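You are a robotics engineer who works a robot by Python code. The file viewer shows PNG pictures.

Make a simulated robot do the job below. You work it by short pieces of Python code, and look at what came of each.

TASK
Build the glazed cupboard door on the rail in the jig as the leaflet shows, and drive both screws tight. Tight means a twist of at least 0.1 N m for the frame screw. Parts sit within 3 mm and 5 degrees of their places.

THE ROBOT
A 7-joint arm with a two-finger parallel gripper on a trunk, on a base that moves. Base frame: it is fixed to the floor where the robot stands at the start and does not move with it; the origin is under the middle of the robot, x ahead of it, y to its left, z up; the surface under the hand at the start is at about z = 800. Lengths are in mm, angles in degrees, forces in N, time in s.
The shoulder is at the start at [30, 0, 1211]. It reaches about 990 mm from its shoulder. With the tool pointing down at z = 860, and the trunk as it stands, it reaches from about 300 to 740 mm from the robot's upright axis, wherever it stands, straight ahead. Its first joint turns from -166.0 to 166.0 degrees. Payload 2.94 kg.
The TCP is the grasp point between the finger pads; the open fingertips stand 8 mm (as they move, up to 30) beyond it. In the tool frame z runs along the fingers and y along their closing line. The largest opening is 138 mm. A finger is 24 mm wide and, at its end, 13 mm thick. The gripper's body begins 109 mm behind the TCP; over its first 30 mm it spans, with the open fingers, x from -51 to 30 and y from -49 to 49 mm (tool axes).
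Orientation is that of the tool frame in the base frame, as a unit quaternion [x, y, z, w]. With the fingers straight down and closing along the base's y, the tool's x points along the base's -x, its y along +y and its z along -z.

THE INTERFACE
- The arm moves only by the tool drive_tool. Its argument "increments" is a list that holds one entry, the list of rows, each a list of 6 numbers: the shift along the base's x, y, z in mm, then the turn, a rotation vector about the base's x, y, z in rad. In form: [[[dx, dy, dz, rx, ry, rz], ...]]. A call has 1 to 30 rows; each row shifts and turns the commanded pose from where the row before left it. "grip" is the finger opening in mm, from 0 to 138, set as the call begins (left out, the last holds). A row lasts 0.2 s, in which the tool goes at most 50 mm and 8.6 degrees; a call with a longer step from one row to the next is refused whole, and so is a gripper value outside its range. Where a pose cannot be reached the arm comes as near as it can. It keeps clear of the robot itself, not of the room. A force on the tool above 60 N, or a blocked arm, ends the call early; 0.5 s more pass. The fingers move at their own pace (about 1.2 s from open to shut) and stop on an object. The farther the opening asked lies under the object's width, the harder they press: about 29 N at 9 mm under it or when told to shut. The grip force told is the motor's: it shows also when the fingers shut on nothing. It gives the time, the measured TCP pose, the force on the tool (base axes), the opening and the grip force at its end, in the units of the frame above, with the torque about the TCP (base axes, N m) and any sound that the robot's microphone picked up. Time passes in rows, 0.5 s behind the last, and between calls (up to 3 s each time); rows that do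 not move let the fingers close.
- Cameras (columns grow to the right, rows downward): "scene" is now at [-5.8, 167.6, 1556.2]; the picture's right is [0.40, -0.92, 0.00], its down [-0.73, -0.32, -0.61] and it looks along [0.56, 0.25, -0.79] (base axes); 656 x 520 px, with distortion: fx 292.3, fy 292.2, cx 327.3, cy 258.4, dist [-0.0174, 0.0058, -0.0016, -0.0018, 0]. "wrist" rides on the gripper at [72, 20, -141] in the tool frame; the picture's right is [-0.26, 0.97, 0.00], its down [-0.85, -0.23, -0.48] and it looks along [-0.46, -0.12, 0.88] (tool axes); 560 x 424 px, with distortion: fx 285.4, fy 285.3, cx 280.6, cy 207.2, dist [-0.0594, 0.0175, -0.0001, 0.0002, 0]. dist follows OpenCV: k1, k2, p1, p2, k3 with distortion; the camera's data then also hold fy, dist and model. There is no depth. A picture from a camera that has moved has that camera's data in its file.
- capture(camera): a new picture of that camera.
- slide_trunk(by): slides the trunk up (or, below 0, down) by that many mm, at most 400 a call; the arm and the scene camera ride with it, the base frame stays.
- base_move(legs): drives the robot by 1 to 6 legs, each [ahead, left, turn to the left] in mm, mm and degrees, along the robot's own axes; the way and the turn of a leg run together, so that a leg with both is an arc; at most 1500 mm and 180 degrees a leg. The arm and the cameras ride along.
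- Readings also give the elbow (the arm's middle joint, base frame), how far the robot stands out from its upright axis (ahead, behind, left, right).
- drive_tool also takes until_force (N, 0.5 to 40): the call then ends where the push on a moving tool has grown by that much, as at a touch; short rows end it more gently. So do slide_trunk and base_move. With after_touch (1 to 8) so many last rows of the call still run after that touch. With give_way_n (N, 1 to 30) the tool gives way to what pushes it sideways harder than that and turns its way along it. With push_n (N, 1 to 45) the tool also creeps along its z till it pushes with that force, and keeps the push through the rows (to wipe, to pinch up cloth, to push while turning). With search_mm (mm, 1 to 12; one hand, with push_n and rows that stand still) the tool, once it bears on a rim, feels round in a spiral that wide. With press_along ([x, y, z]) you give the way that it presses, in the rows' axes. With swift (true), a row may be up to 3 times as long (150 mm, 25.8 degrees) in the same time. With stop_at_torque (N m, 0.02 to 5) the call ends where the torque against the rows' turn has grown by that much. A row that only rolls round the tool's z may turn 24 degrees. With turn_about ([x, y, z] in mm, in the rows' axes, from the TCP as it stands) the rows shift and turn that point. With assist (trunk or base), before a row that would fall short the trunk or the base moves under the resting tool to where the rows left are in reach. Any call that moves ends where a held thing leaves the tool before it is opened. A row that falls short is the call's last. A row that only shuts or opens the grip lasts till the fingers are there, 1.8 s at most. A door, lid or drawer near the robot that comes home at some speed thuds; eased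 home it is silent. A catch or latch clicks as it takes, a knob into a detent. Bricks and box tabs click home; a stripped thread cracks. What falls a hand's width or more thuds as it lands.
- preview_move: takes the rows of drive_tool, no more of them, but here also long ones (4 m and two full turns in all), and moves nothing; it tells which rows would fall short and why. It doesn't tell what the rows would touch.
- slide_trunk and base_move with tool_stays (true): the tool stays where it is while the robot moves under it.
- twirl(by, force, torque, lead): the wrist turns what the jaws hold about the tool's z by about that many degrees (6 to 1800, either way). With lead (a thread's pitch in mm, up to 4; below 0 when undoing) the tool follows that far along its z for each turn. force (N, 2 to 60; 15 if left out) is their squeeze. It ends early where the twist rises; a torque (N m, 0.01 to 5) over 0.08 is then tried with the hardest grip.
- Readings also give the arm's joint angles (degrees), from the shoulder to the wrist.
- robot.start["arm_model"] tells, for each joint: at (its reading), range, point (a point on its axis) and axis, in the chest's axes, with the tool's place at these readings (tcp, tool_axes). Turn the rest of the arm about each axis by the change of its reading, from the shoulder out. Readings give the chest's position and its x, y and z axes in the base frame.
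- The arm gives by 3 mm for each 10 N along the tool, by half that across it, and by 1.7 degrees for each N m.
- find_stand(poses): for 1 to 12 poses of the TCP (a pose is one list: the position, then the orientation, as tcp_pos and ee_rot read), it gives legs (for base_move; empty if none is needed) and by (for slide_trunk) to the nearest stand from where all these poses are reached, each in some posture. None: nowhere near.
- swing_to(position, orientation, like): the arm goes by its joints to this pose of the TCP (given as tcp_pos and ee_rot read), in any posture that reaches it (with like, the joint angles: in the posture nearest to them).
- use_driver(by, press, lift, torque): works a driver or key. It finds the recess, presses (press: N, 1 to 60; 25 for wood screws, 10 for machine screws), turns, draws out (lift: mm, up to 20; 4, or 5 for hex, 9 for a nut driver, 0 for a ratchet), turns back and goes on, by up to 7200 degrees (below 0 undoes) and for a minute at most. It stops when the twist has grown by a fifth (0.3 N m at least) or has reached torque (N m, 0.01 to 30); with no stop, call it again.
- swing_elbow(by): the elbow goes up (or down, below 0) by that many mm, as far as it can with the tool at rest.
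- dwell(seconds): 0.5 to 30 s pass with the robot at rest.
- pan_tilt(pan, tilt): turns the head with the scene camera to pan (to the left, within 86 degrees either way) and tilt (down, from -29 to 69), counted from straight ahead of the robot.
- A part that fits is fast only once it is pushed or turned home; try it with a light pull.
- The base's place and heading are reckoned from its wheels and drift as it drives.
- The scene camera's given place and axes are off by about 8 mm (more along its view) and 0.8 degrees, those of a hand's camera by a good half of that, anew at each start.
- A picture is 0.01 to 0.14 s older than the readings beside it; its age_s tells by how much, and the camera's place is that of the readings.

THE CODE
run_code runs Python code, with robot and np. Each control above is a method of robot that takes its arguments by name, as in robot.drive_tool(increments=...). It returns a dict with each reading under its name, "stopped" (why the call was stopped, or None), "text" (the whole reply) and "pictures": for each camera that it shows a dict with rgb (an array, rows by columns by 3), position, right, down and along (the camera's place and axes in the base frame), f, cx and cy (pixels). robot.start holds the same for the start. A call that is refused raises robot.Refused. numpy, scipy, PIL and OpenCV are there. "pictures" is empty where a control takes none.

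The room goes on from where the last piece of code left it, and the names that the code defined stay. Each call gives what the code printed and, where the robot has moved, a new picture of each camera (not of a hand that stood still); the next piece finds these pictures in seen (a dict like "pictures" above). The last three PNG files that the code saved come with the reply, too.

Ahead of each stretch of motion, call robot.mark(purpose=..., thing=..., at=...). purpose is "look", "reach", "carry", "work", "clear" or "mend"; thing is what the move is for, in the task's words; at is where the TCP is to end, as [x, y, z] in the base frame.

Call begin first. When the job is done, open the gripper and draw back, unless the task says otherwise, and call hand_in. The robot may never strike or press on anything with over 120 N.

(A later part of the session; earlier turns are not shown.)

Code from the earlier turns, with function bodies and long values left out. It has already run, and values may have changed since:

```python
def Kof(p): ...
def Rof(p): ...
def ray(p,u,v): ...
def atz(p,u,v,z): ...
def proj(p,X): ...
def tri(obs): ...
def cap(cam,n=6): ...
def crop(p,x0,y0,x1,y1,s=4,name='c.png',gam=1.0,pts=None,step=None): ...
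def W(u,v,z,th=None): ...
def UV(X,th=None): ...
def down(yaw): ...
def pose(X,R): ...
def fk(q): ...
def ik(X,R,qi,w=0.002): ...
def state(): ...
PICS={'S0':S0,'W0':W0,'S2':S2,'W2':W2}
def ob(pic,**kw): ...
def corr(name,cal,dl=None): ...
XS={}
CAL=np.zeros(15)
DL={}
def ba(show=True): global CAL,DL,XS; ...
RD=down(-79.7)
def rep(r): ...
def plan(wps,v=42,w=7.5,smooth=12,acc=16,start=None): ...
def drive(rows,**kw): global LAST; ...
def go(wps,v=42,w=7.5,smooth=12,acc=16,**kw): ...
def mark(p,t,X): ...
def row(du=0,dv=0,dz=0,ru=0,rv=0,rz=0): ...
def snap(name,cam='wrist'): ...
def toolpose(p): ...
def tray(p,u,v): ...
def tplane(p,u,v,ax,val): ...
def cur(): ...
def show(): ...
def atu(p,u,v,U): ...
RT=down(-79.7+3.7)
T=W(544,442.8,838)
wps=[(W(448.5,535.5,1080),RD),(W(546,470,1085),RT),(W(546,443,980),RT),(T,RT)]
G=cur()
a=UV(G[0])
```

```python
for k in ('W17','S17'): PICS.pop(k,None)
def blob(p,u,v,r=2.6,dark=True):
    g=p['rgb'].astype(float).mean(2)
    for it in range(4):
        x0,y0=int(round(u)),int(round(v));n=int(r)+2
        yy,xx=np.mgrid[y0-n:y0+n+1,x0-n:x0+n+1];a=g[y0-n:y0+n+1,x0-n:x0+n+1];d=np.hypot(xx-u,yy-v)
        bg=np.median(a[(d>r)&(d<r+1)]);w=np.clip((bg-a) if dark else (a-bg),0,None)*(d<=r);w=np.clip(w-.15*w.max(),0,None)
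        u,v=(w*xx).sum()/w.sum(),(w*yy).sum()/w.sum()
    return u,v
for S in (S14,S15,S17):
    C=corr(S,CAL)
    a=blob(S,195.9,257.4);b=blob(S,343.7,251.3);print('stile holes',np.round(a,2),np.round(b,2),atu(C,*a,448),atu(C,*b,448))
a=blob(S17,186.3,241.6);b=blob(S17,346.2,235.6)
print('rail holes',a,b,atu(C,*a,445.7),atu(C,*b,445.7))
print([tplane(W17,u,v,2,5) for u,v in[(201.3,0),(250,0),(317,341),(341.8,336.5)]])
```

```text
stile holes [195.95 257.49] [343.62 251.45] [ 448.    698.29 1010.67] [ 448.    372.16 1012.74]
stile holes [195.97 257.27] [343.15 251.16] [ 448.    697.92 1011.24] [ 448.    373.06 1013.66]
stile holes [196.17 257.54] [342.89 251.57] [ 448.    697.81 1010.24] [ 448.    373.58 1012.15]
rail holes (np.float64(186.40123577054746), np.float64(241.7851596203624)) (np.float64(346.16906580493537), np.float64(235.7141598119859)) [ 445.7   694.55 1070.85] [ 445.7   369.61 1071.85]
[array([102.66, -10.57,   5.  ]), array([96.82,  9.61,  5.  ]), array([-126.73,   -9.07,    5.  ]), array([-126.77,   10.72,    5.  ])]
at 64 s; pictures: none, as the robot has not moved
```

```python
drive([row(1.2,1.5,-4,rz=.1),row(1.2,1.4,-4,rz=.1),row(dz=-5)]+[row(dz=-3)]*3+[row(dz=-2)]*6,until_force=8); show()
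snap('S18','scene');PICS.pop('S18');crop(S18,170,215,380,300,6,'b.png',step=10)
```

```text
t 66.3 uvz [ 449.8  537.7 1058.5] rot [-0.18 -0.15  0.25] F [-0.8  0.2 -0.4] T [ 0.04  0.05 -0.03] grip 20.0 28.8 stop stopped in row 7: the force on the tool changed by as much as was asked; the commanded pose now lies on the row's line, as far along as the tool got
    joint angles: [-40.3, 17.5, -5.5, 115.6, 2.0, 47.0, 123.1] | joints allow a turn about the tool's z of: [100.0, -350.0] | stopped in row 7: the force on the tool changed by as much as was asked; the commanded pose now lies on the row's line, as far along as the tool got
now [ 449.6  538.  1058.5] [-0.23 -0.04  0.32]
at 66 s; pictures: scene, wrist, b.png
```

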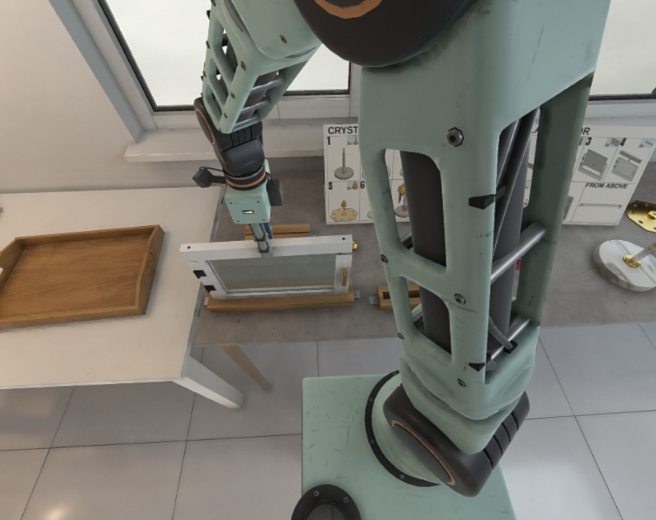

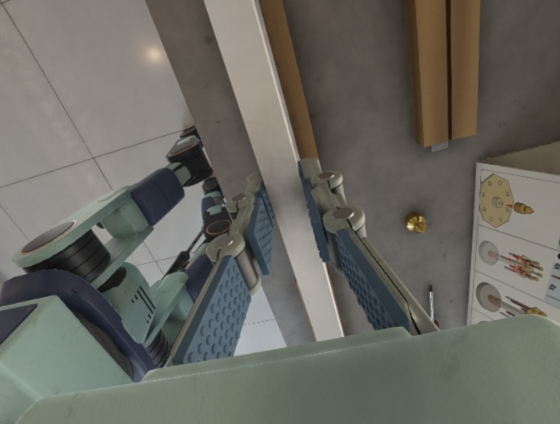

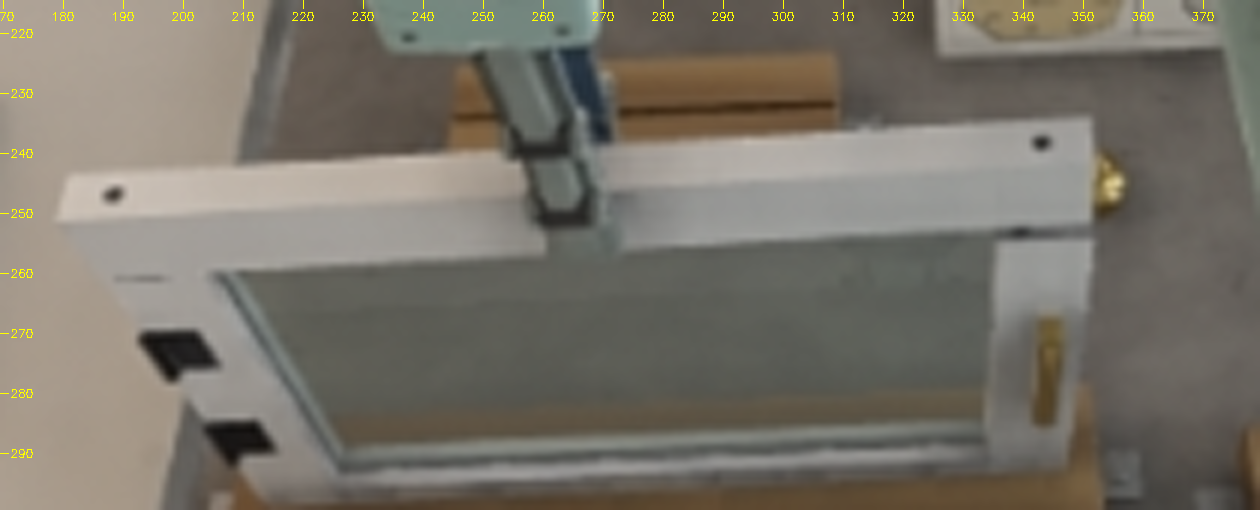

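```python
C=corr(S18,CAL)
a=blob(S18,188.4,247);b=blob(S18,343.2,238.3)
print('rail holes',a,b,atu(C,*a,449.3),atu(C,*b,449.3))
snap('W18');PICS.pop('W18')
crop(S18,172,235,222,275,16,'a.png',step=5);crop(S18,320,228,365,268,16,'b.png',step=5)
def edges(p,vv,u0,u1):
    g=p['rgb'][vv].astype(float).mean(1);d=np.diff(g);return [(i+.5,round(d[i],0)) for i in range(u0,u1) if abs(d[i])>8]
for p in (W17,W18): print(edges(p,2,195,260),edges(p,330,305,345))
```

```text
rail holes (np.float64(188.46153846153845), np.float64(247.003663003663)) (np.float64(343.1587301587301), np.float64(238.30631141345427)) [ 449.3   700.23 1048.01] [ 449.3   374.92 1058.59]
[(201.5, np.float64(10.0)), (202.5, np.float64(49.0)), (203.5, np.float64(29.0)), (250.5, np.float64(21.0)), (251.5, np.float64(11.0)), (253.5, np.float64(-29.0)), (254.5, np.float64(-35.0)), (255.5, np.float64(-12.0))] [(312.5, np.float64(39.0)), (313.5, np.float64(31.0)), (339.5, np.float64(32.0)), (340.5, np.float64(12.0)), (341.5, np.float64(-55.0)), (342.5, np.float64(-67.0)), (343.5, np.float64(-12.0))]
[(203.5, np.float64(42.0)), (204.5, np.float64(35.0)), (251.5, np.float64(20.0)), (253.5, np.float64(-28.0)), (254.5, np.float64(-28.0)), (257.5, np.float64(-19.0)), (258.5, np.float64(-39.0)), (259.5, np.float64(-11.0))] [(311.5, np.float64(11.0)), (312.5, np.float64(40.0)), (313.5, np.float64(24.0)), (339.5, np.float64(17.0)), (340.5, np.float64(23.0)), (341.5, np.float64(-51.0)), (342.5, np.float64(-65.0)), (343.5, np.float64(-24.0))]
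at 66 s; pictures: a.png, b.png
```

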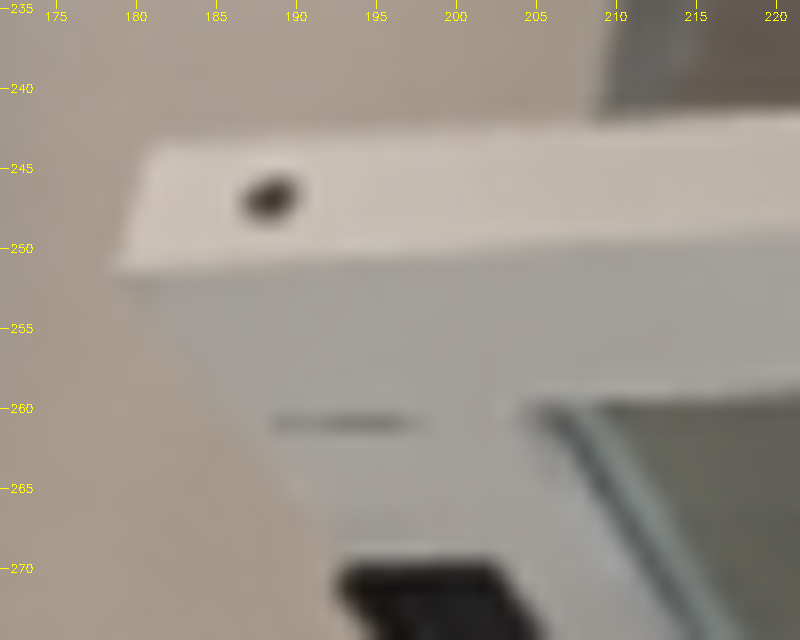

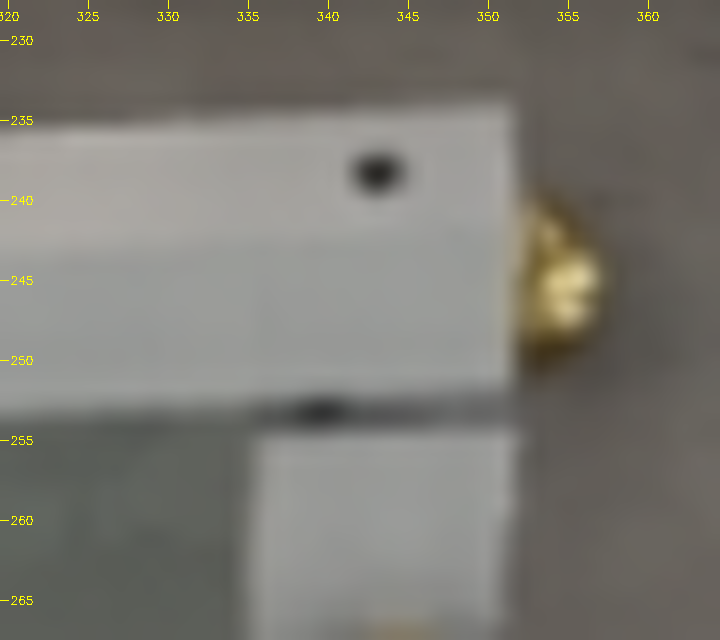

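```python
def edge(p,vv,uc,r=2.5,ch=None):
    g=p['rgb'][vv].astype(float); d=np.linalg.norm(np.diff(g,axis=0),axis=1); i0=int(uc-r);i1=int(uc+r)+1
    i=i0+np.argmax(d[i0:i1]); w=d[i-1:i+2]; return (w*(np.arange(i-1,i+2)+.5)).sum()/w.sum()
def edge_u(p,U,z,vs,r=2.5):
    C=corr(p,CAL);out=[]
    for v in vs:
        zz=z(v) if callable(z) else z
        a=proj(C,W(U,v,zz))[0];b=proj(C,W(U,v-1,zz))[0];sl=(b[0]-a[0])/(b[1]-a[1]);us=[]
        for k in range(-2,3):
            vv=int(round(a[1]))+k; us.append(UV(atz(C,edge(p,vv,a[0]+sl*(vv-a[1]),r),vv,zz))[0])
        out.append(round(float(np.median(us)),1))
    return out
print('jig far edge W15',edge_u(W15,482,830,[650,600,550,500]),'W17',edge_u(W17,482,830,[650,600,550,500]),'W18',edge_u(W18,482,830,[650,600,550,500]))
print('pane top W15',edge_u(W15,446.3,1020,[630,600,560,450,430]),edge_u(W15,450.3,1020,[630,600,560,450,430]))
print('rail W17',edge_u(W17,435.7,1071.5,[625,600,560,470,420]),edge_u(W17,455.7,1071.5,[625,600,560,470,420],1.2))
zf=lambda v:1053.3-(v-538)*.028
print('rail W18',edge_u(W18,439.5,zf,[625,600,560,470,420]),edge_u(W18,459.5,zf,[625,600,560,470,420],1.2))
crop(W18,290,240,370,345,10,'a.png');crop(W15,290,240,370,345,10,'b.png')
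```

```text
jig far edge W15 [481.6, 481.9, 482.0, 482.6] W17 [481.0, 481.4, 481.6, 481.8] W18 [481.3, 481.4, 481.9, 482.1]
pane top W15 [446.7, 446.8, 447.2, 445.9, 448.0] [450.7, 450.9, 451.1, 451.8, 448.2]
rail W17 [435.5, 435.6, 435.7, 435.9, 436.2] [455.4, 455.5, 455.7, 455.9, 456.0]
rail W18 [438.9, 439.2, 439.7, 440.7, 441.2] [460.1, 459.5, 459.6, 460.4, 460.9]
at 66 s; pictures: a.png, b.png
```

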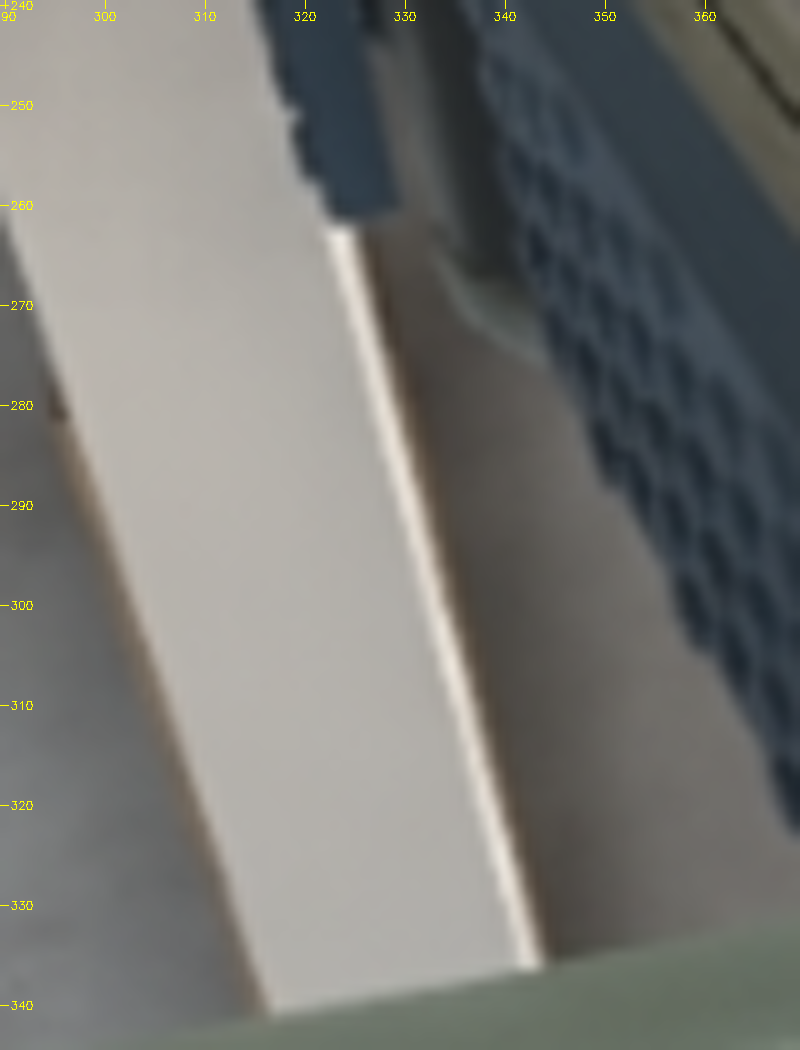

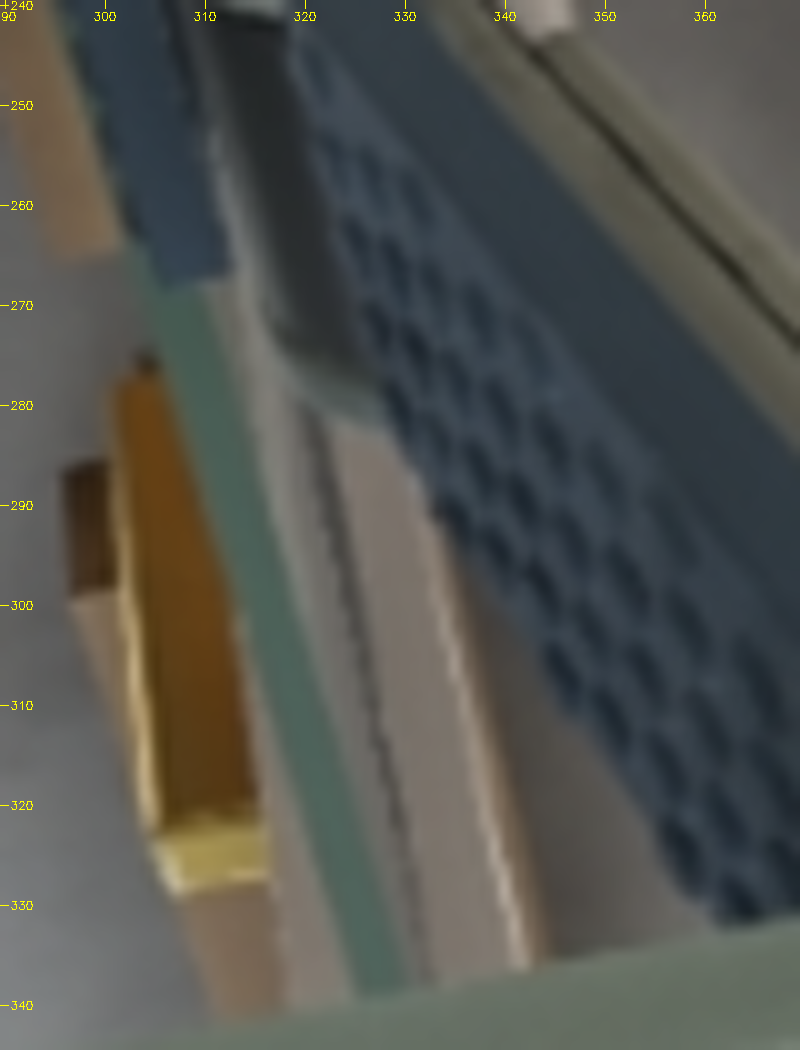

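```python
mark('mend','top rail',W(448,536,1050))
drive([row(-.8,-1,0.3,ru=.8,rz=-.12)]*2); show()
def railcheck():
    S=cap('scene');Wp=cap('wrist');X,R=toolpose(Wp);X=UV(X);C=corr(S,CAL)
    a=blob(S,*proj(C,W(X[0],X[1]+162,X[2]-5.5))[0]);b=blob(S,*proj(C,W(X[0],X[1]-163,X[2]-4.5))[0]);A,B=atu(C,*a,X[0]),atu(C,*b,X[0]);print('holes',A,B,(A+B)/2)
    print('rail',edge_u(Wp,X[0]-10,X[2]-5,[625,600,560,470,420]),'jig',edge_u(Wp,482,830,[650,600,550,500]))
    crop(S,170,215,380,300,6,'b.png',step=10); return S,Wp
S,Wp=railcheck()
```

```text
t 66.9 uvz [ 448.3  535.2 1058.7] rot [ 1.54 -0.06  0.16] F [-0.1 -0.5 -1.6] T [ 0.   -0.03  0.01] grip 20.0 28.6 stop None
    joint angles: [-39.0, 16.4, -5.2, 117.2, 3.7, 45.6, 121.0] | joints allow a turn about the tool's z of: [100.0, -350.0]
now [ 448.5  535.6 1059. ] [ 1.47 -0.06  0.09]
holes [ 448.52  698.46 1052.09] [ 448.52  372.26 1052.66] [ 448.52  535.36 1052.37]
rail [438.2, 438.4, 438.7, 439.4, 439.6] jig [482.2, 482.5, 482.5, 482.8]
at 67 s; pictures: scene, wrist, b.png
```

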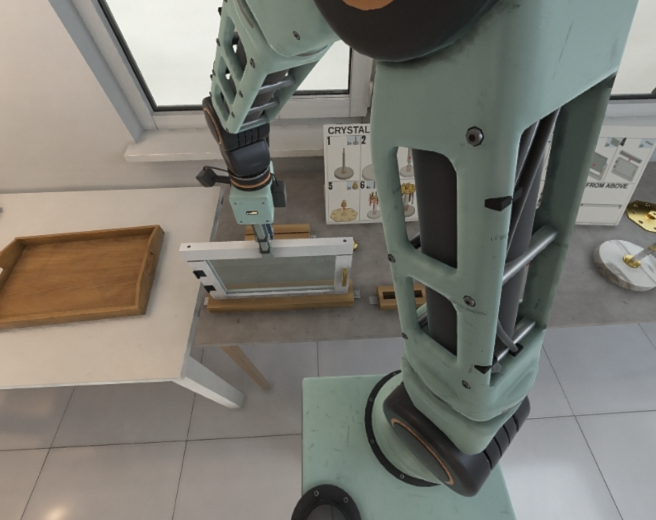

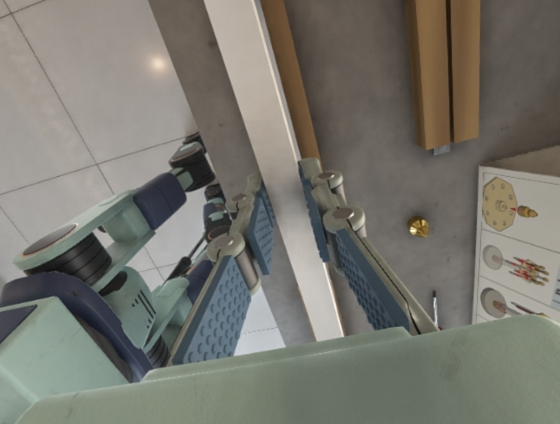

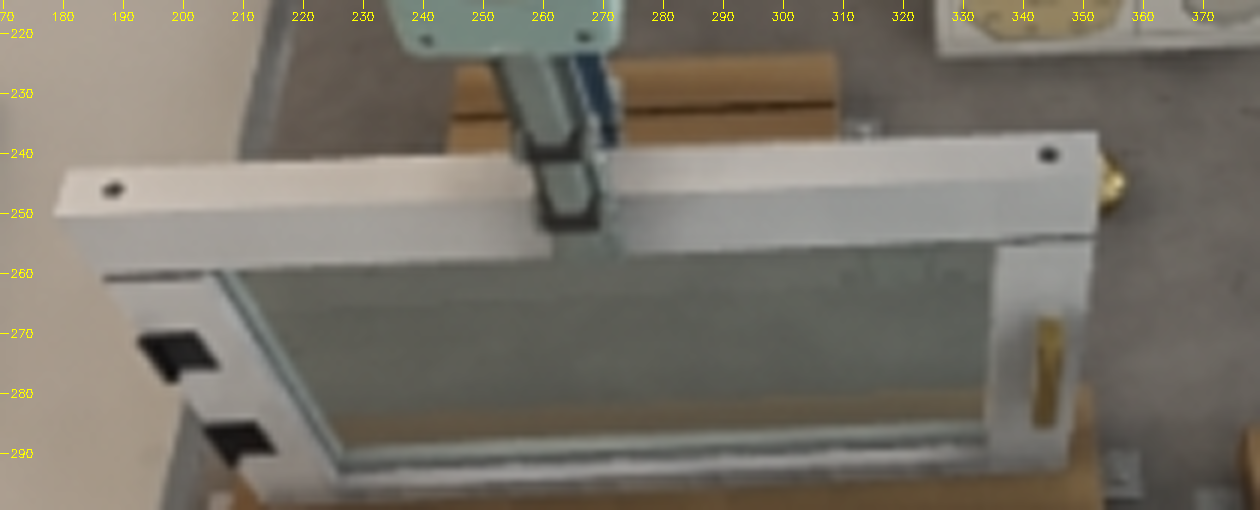

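```python
mark('carry','top rail',W(448.5,535.6,1050))
drive([row(dz=-2)]*7,until_force=10); show()
S,Wp=railcheck()
```

```text
t 68.4 uvz [ 448.   535.9 1053.4] rot [ 1.51 -0.38  0.25] F [-0.7  0.3 -0.7] T [ 0.07 -0.01 -0.01] grip 20.0 29.2 stop stopped in row 5: the force on the tool changed by as much as was asked; the commanded pose now lies on the row's line, as far along as the tool got
    joint angles: [-39.2, 16.9, -5.2, 117.3, 3.5, 44.9, 121.3] | joints allow a turn about the tool's z of: [100.0, -350.0] | stopped in row 5: the force on the tool changed by as much as was asked; the commanded pose now lies on the row's line, as far along as the tool got
now [ 448.8  536.4 1054.4] [ 1.28 -0.38  0.14]
holes [ 448.81  699.01 1047.05] [ 448.81  372.97 1050.49] [ 448.81  535.99 1048.77]
rail [438.6, 438.7, 439.1, 439.7, 440.1] jig [482.1, 482.2, 482.6, 482.9]
at 68 s; pictures: scene, wrist, b.png
```

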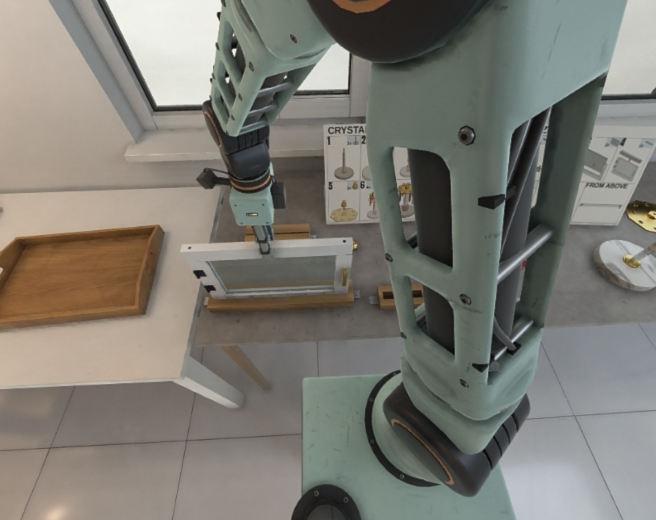

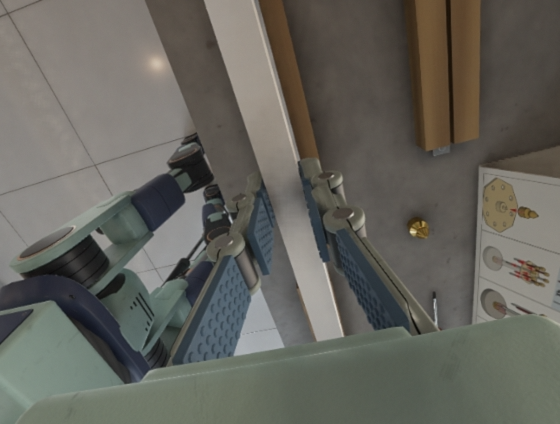

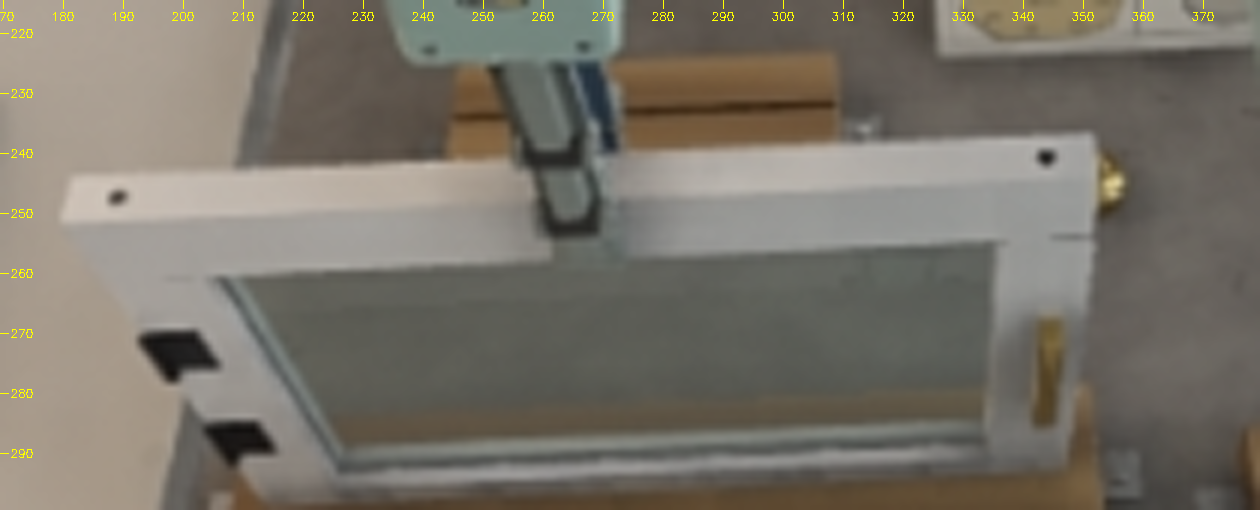

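```python
C=corr(S17,CAL)
print(atu(C,176.3,246.2,435.7),atu(C,183.3,256.3,435.7),atu(C,355.6,239,435.7),atu(C,353.8,249.4,435.7))
C=corr('W4',CAL,DL['W4']);print(atu(C,399.6,82.3,545.2),atu(C,387,79.3,545.2))
C=corr('W11',CAL,DL['W11']);print(atu(C,382.8,197.7,545.2),atu(C,373.7,185.3,545.2))
def atv(p,u,v,V):
    o,d=ray(p,u,v);o=UV(o);d=UV(d);return o+d*(V-o[1])/d[1]
print(atv(C,382.8,197.7,262.4),atv(C,373.7,185.3,262.4))
crop(S,172,235,222,275,16,'a.png',step=5);crop(S,320,228,365,268,16,'b.png',step=5)
```

```text
[ 435.7   712.7  1070.46] [ 435.7   713.45 1034.28] [ 435.7   351.24 1072.72] [ 435.7   352.19 1036.35]
[545.2  262.54 833.82] [545.2  262.74 799.15]
[545.2  262.48 834.58] [545.2  262.12 794.43]
[545.24 262.4  834.43] [545.08 262.4  794.98]
at 68 s; pictures: a.png, b.png
```

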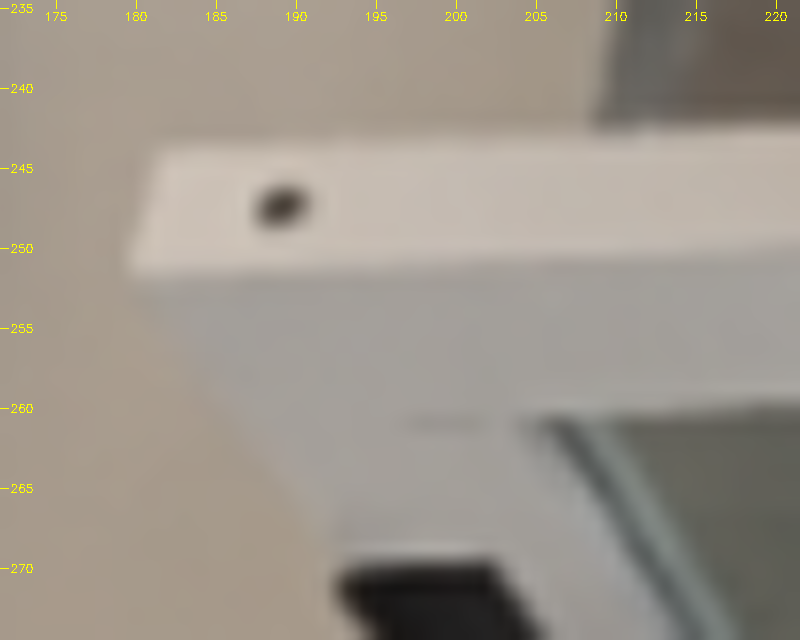

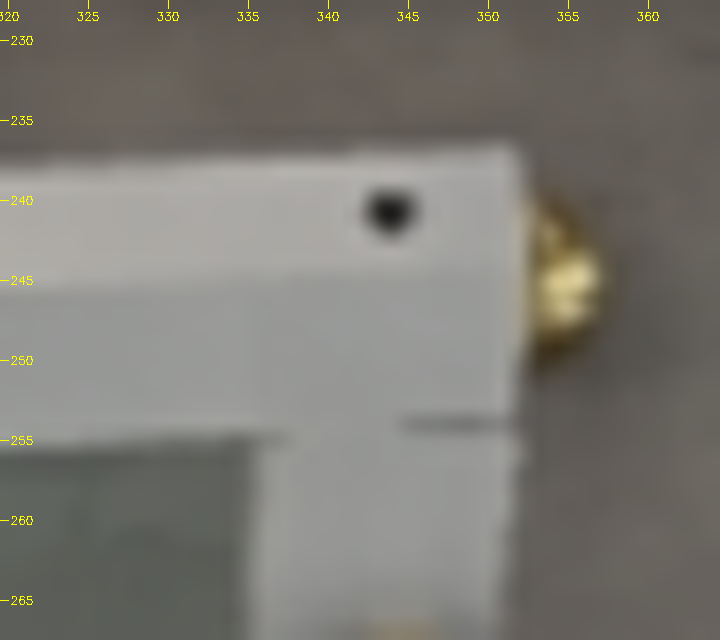

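```python
mark('work','top rail',W(448.5,536,1053))
drive([row(0,-.5,0)]+[row()]*4,push_n=12); show()
S,Wp=railcheck()
```

```text
t 69.6 uvz [ 448.1  535.9 1053.4] rot [ 1.51 -0.38  0.25] F [-1.4 -1.3 11.4] T [-0.07  0.1  -0.01] grip 20.0 28.3 stop None
    mean force: [-0.66, -0.67, 9.83] | joint angles: [-39.2, 17.1, -5.2, 117.1, 3.5, 44.9, 121.3] | joints allow a turn about the tool's z of: [100.0, -350.0]
now [ 449.   536.4 1054.3] [ 1.28 -0.38  0.15]
holes [ 449.01  699.03 1046.98] [ 449.01  372.64 1050.19] [ 449.01  535.84 1048.59]
rail [438.8, 438.9, 439.3, 439.8, 440.1] jig [482.1, 482.2, 482.5, 482.8]
at 70 s; pictures: scene, wrist, b.png
```

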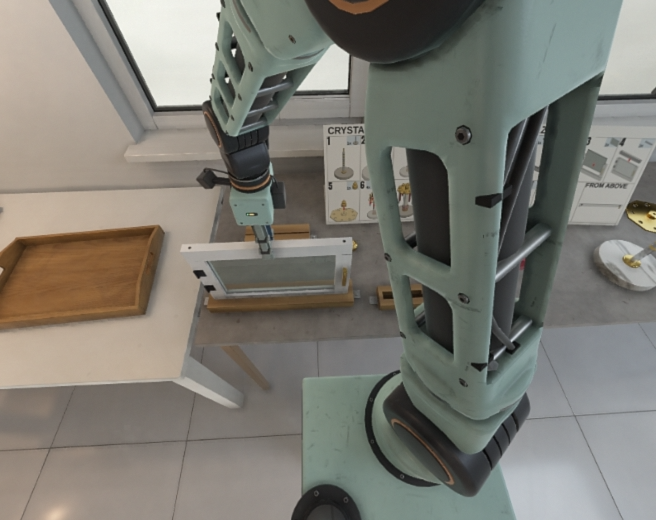

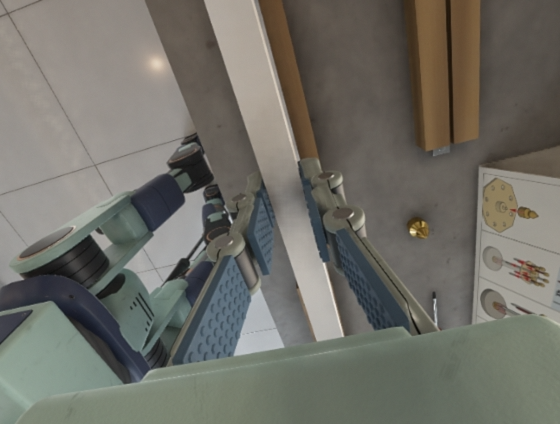

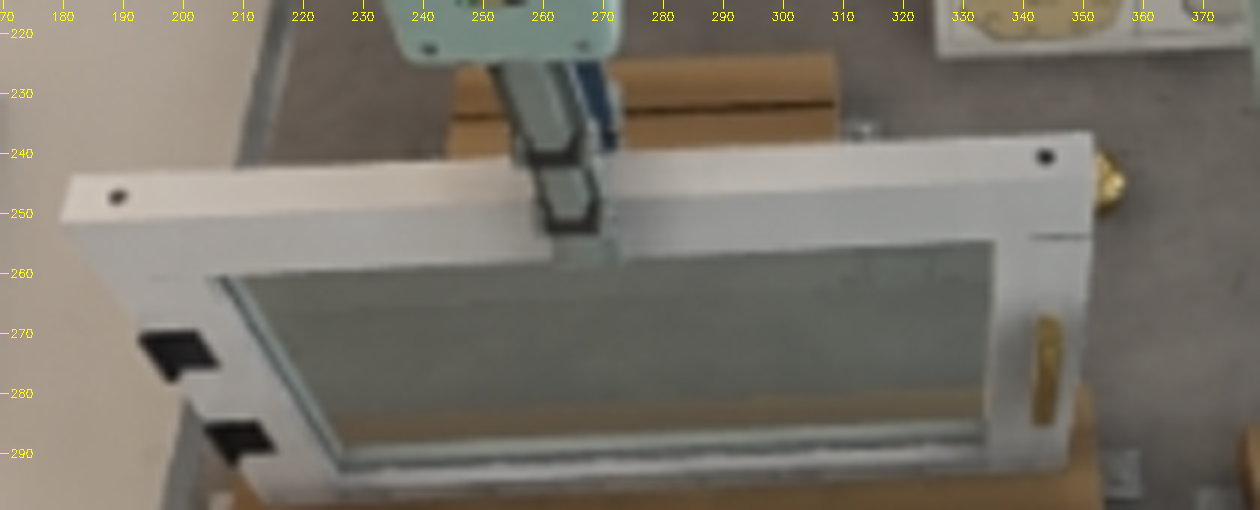

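```python
mark('clear','top rail',W(448.5,536,1110))
drive([row(dz=3)],grip=36)
mark('reach','frame screw',W(429,104.3,872))
go([(W(448.5,536,1112),RD),(W(440,300,1105),RD),(W(429,110,1010),RD),(W(429,104.3,900),RD)],v=44,acc=13,smooth=14); show()
snap('W19');snap('S19','scene');PICS.pop('S19');crop(W19,230,130,350,260,8,'a.png');crop(S19,170,215,380,320,6,'b.png')
```

```text
t 70.4 uvz [ 445.9  535.8 1051.4] rot [ 1.51 -0.38  0.25] F [0.1 0.2 0.1] T [0.01 0.02 0.02] grip 36.4 0.0 stop None
    joint angles: [-39.3, 17.1, -5.2, 117.4, 3.5, 44.5, 121.5] | joints allow a turn about the tool's z of: [100.0, -350.0]
t 74.5 uvz [427.  100.7 899.4] rot [ 0.34  0.13 -0.23] F [-0.1  0.4 -0.4] T [ 0.04 -0.02  0.01] grip 36.4 0.1 stop None
    joint angles: [16.6, 35.2, -16.7, 126.5, 26.9, 22.0, 34.4] | joints allow a turn about the tool's z of: [170.0, -290.0]
now [427.7 100.9 899.8] [ 0.38  0.29 -0.29]
at 74 s; pictures: scene, wrist, a.png, b.png
```

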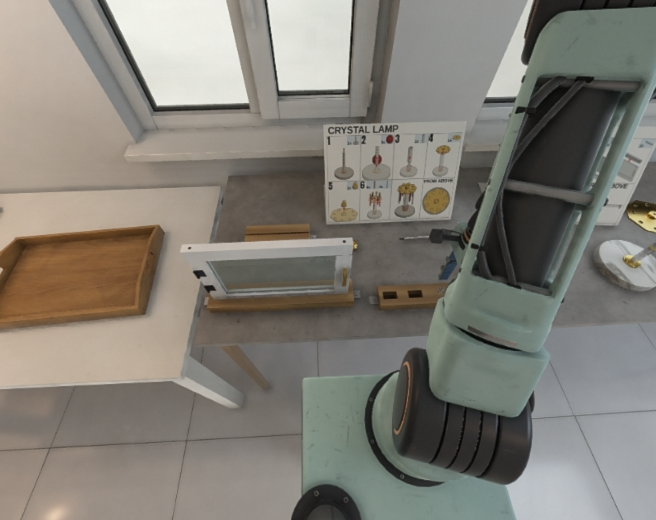

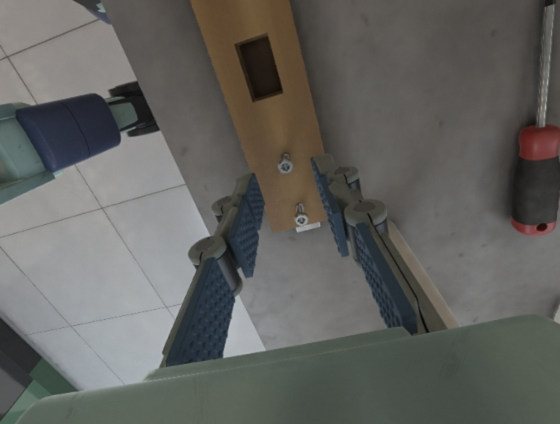

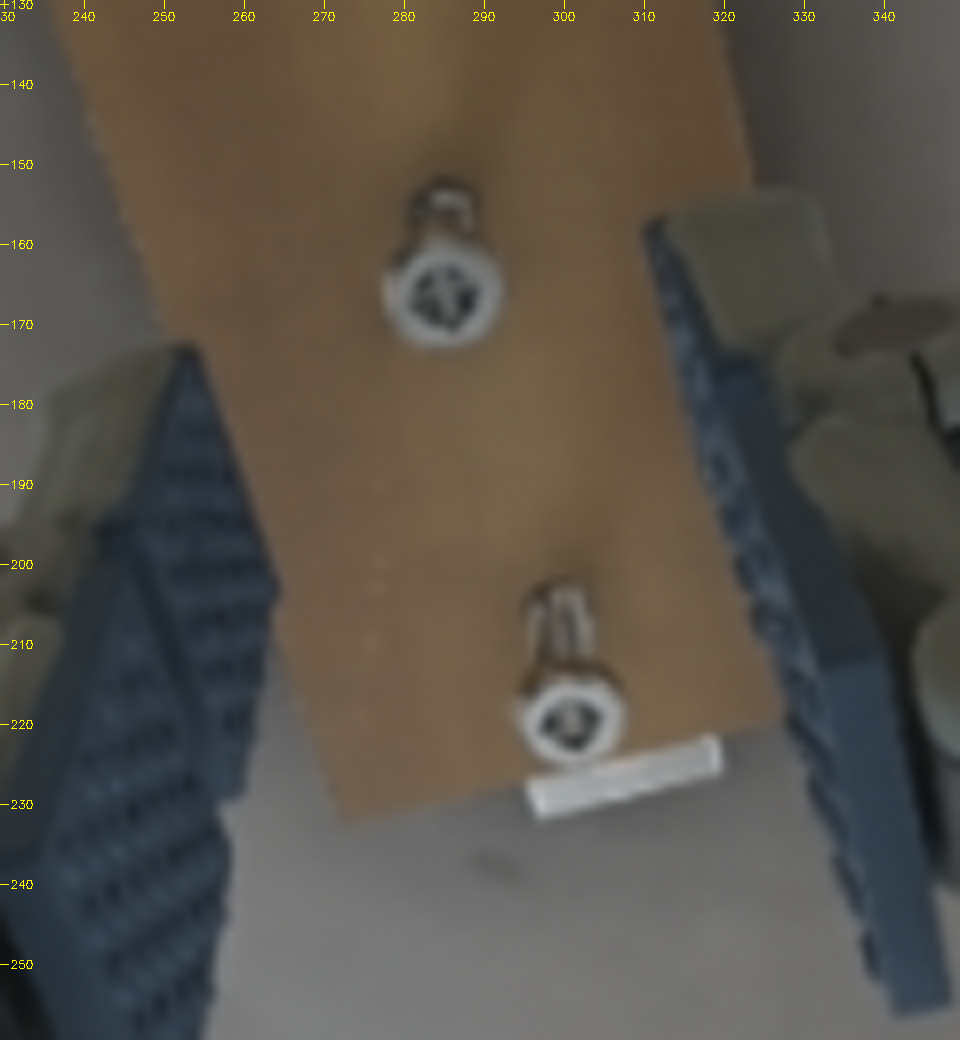

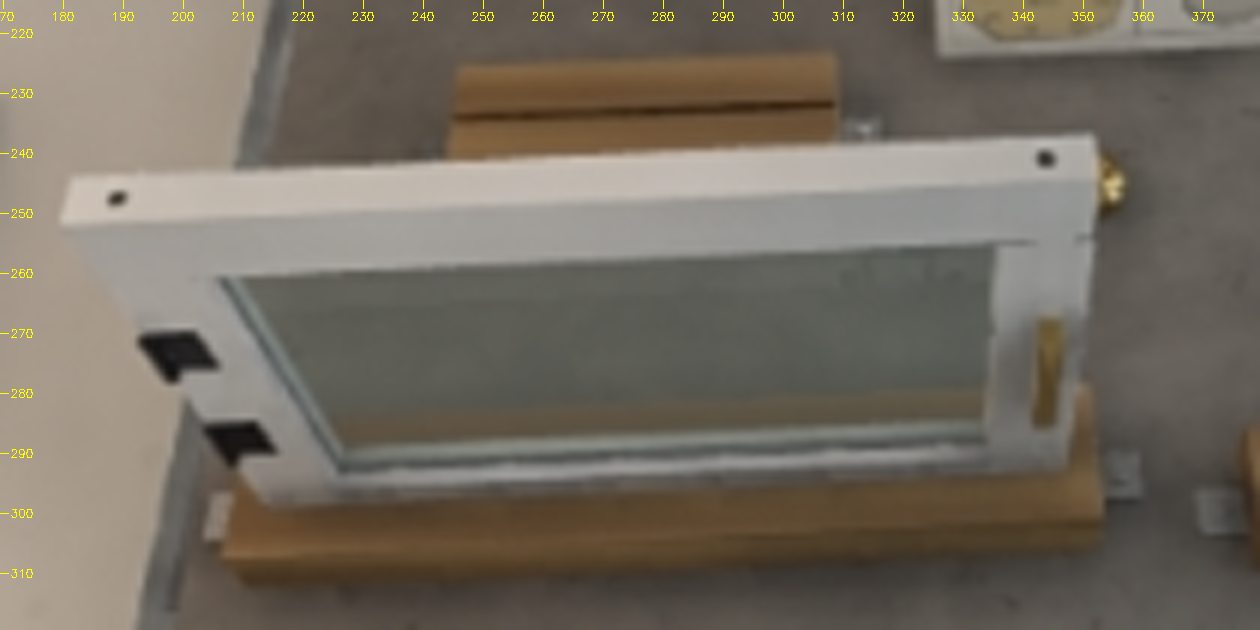

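```python
ob('W19',screw1=(285,166.5),screw2=(300.8,219.6))
crop(W19,480,0,560,245,5,'a.png',gam=.7,step=10)
crop(W19,265,145,320,235,14,'b.png',gam=.8,step=5)
ob('W19',hang=blob(W19,541.5,227,5))
ba(False);print(CAL,DL['W19'])
for k in ('screw1','screw2','tip','hang','blockFR'):print(k,UV(XS[k]))
C=corr(W19,CAL)
print(UV(atz(C,285,166.5,850.5)),UV(atz(C,277.5,166.5,850.5)),UV(atz(C,292.5,166.5,850.5)),UV(atz(C,285,155.5,827)),UV(atz(C,300.8,219.6,850.5)),UV(atz(C,299.3,205.5,827)))
C=corr(S19,CAL);print(atu(C,*blob(S19,189,247.5),448),atu(C,*blob(S19,344,241),448))
```

```text
[-2.59  1.74 -0.06  0.42 -0.31  0.3   2.02  0.88  6.78 -0.35 -0.32 -0.36
  2.68  2.55  0.03] [ 0.33 -0.17 -0.02 -0.01 -0.02  0.03]
screw1 [428.51 104.63 850.  ]
screw2 [428.9   59.74 850.47]
tip [637.53 170.99 802.17]
hang [635.05 -18.81 828.46]
blockFR [458.71  40.77 826.54]
[428.12 105.18 850.5 ] [423.02 106.62 850.5 ] [433.22 103.75 850.5 ] [428.41 105.82 827.  ] [428.35  60.13 850.5 ] [428.37  60.3  827.  ]
[ 448.    698.57 1048.25] [ 448.    373.33 1051.02]
at 74 s; pictures: a.png, b.png
```

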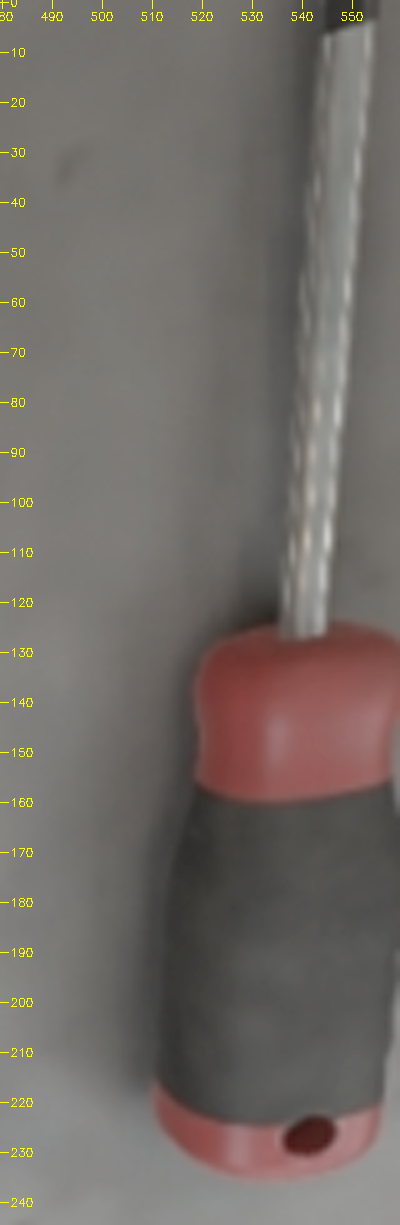

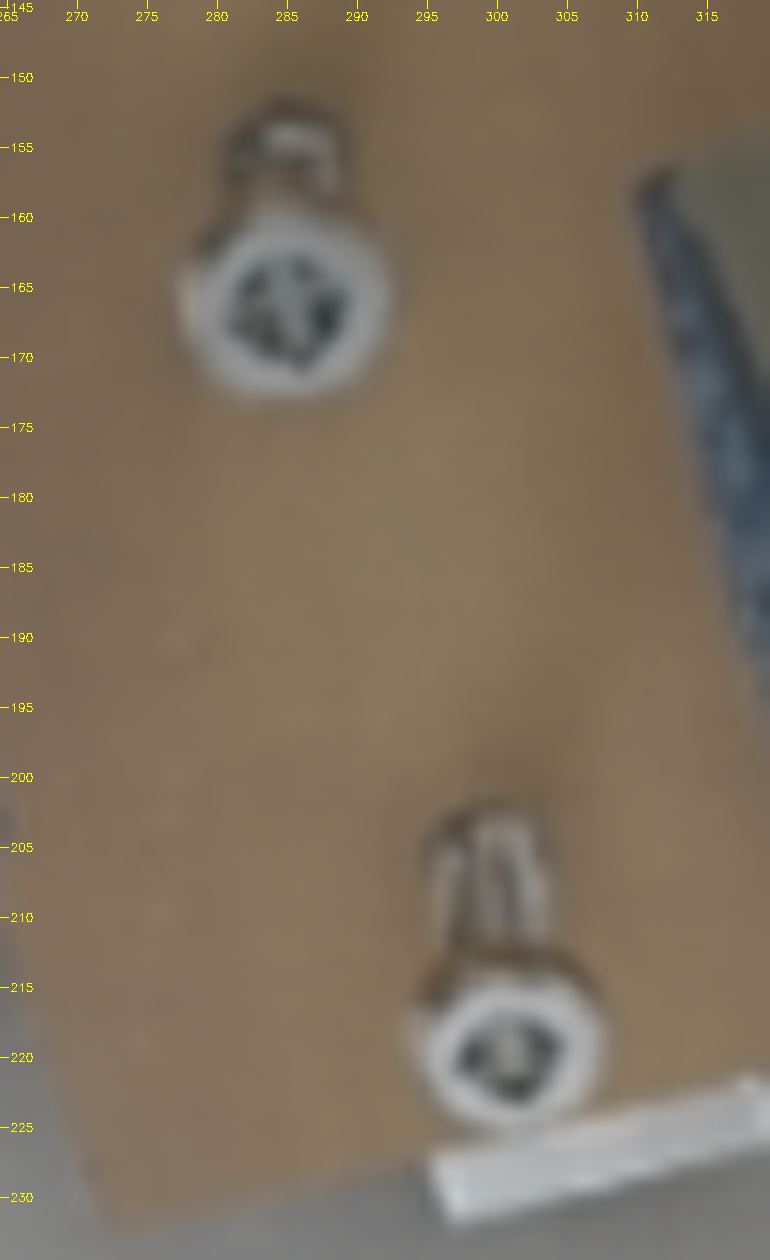

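```python
print(tplane(W14,283.5,165.5,0,12),tplane(W19,309.7,157.5,0,12))
go([(W(428.5,103.5,871.5),RD)],v=20,acc=12,grip=22); show()
snap('W20');PICS.pop('W20');crop(W20,250,140,340,250,9,'a.png')
C=corr(W20,CAL);print(proj(C,XS['screw1']))
```

```text
[12.    1.62 29.1 ] [12.   18.74 31.15]
t 75.4 uvz [431.1 101.7 872.5] rot [ 0.07 -0.09  0.  ] F [0.5 0.2 0.1] T [0.04 0.01 0.05] grip 21.1 0.1 stop None
    joint angles: [18.7, 39.3, -13.3, 125.9, 29.0, 17.7, 32.8] | joints allow a turn about the tool's z of: [170.0, -290.0]
now [431.5 103.7 872.7] [ 0.06 -0.07  0.08]
[[281.18 187.  ]]
at 75 s; pictures: scene, wrist, a.png
```

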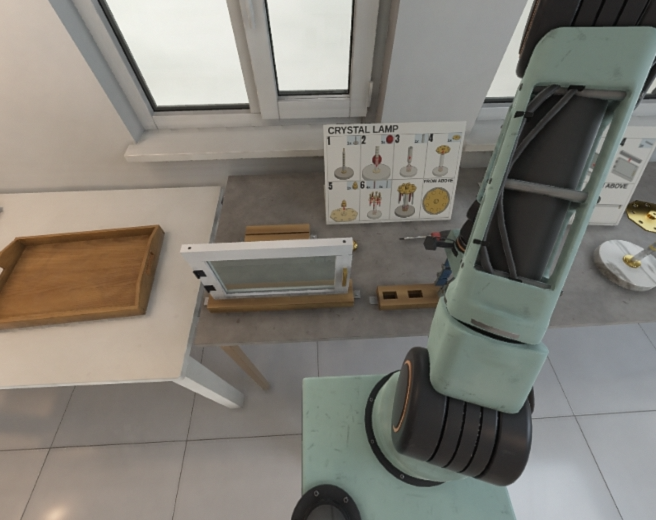

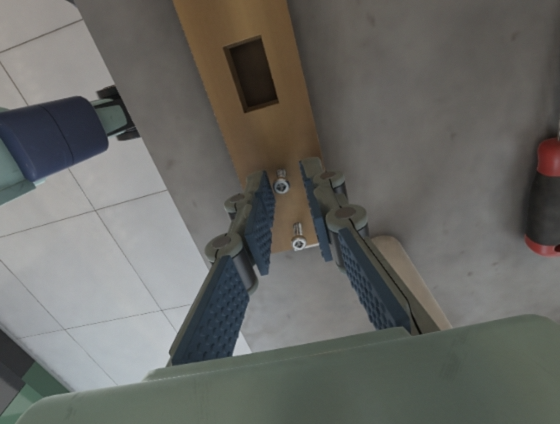

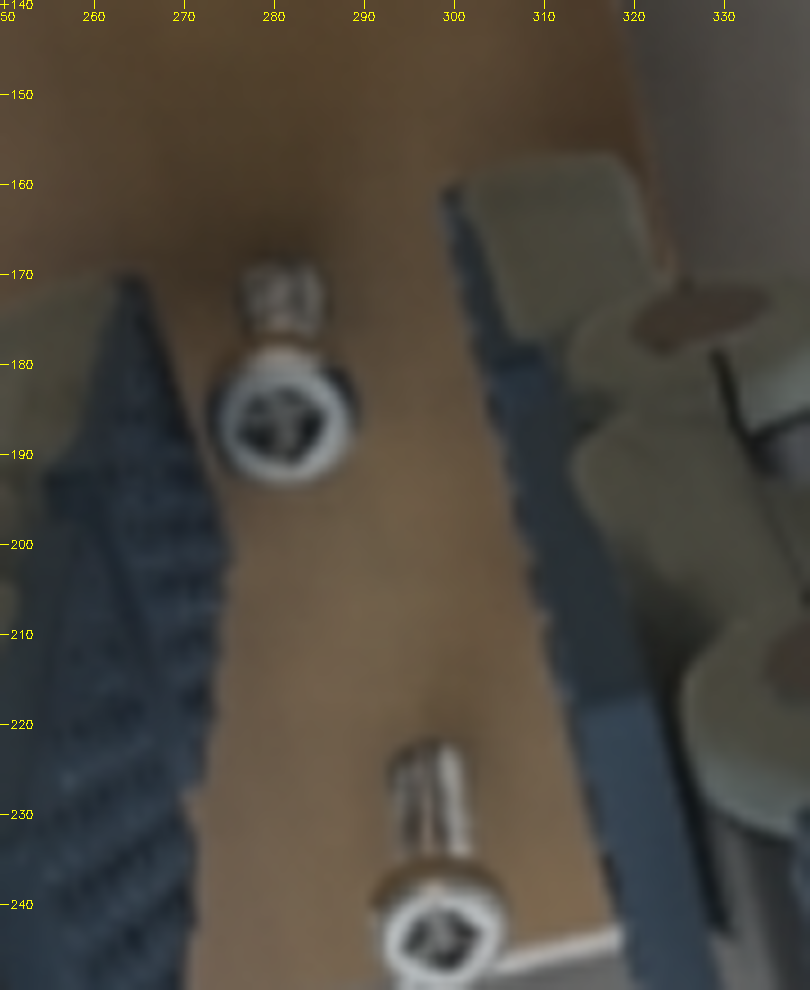

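```python
drive([row(-2.6,0.4,-1)]); show()
X,R=cur()
if abs(UV(X)[0]-428.5)<1:
    drive([row()],grip=0); show()
snap('W21');PICS.pop('W21');crop(W21,250,140,340,250,9,'a.png')
```

```text
t 76.0 uvz [430.  104.3 870.7] rot [ 0.07 -0.09  0.16] F [-1.  -0.4  0.7] T [-0.03 -0.    0.02] grip 21.1 0.1 stop None
    joint angles: [19.2, 39.3, -12.9, 126.3, 29.2, 17.2, 32.3] | joints allow a turn about the tool's z of: [170.0, -290.0]
now [428.1 104.1 870.6] [ 0.1  -0.12 -0.02]
t 76.8 uvz [430.  104.3 870.5] rot [ 0.07 -0.09  0.16] F [ 1.1  0.2 -0.2] T [-0.05 -0.01  0.  ] grip 10.8 28.5 stop None
    mean force: [-0.1, 0.1, 0.11] | joint angles: [19.3, 39.3, -12.9, 126.3, 29.2, 17.2, 32.3] | joints allow a turn about the tool's z of: [170.0, -290.0]
now [428.  104.1 870.5] [ 0.12 -0.11 -0.02]
at 77 s; pictures: scene, wrist, a.png
```

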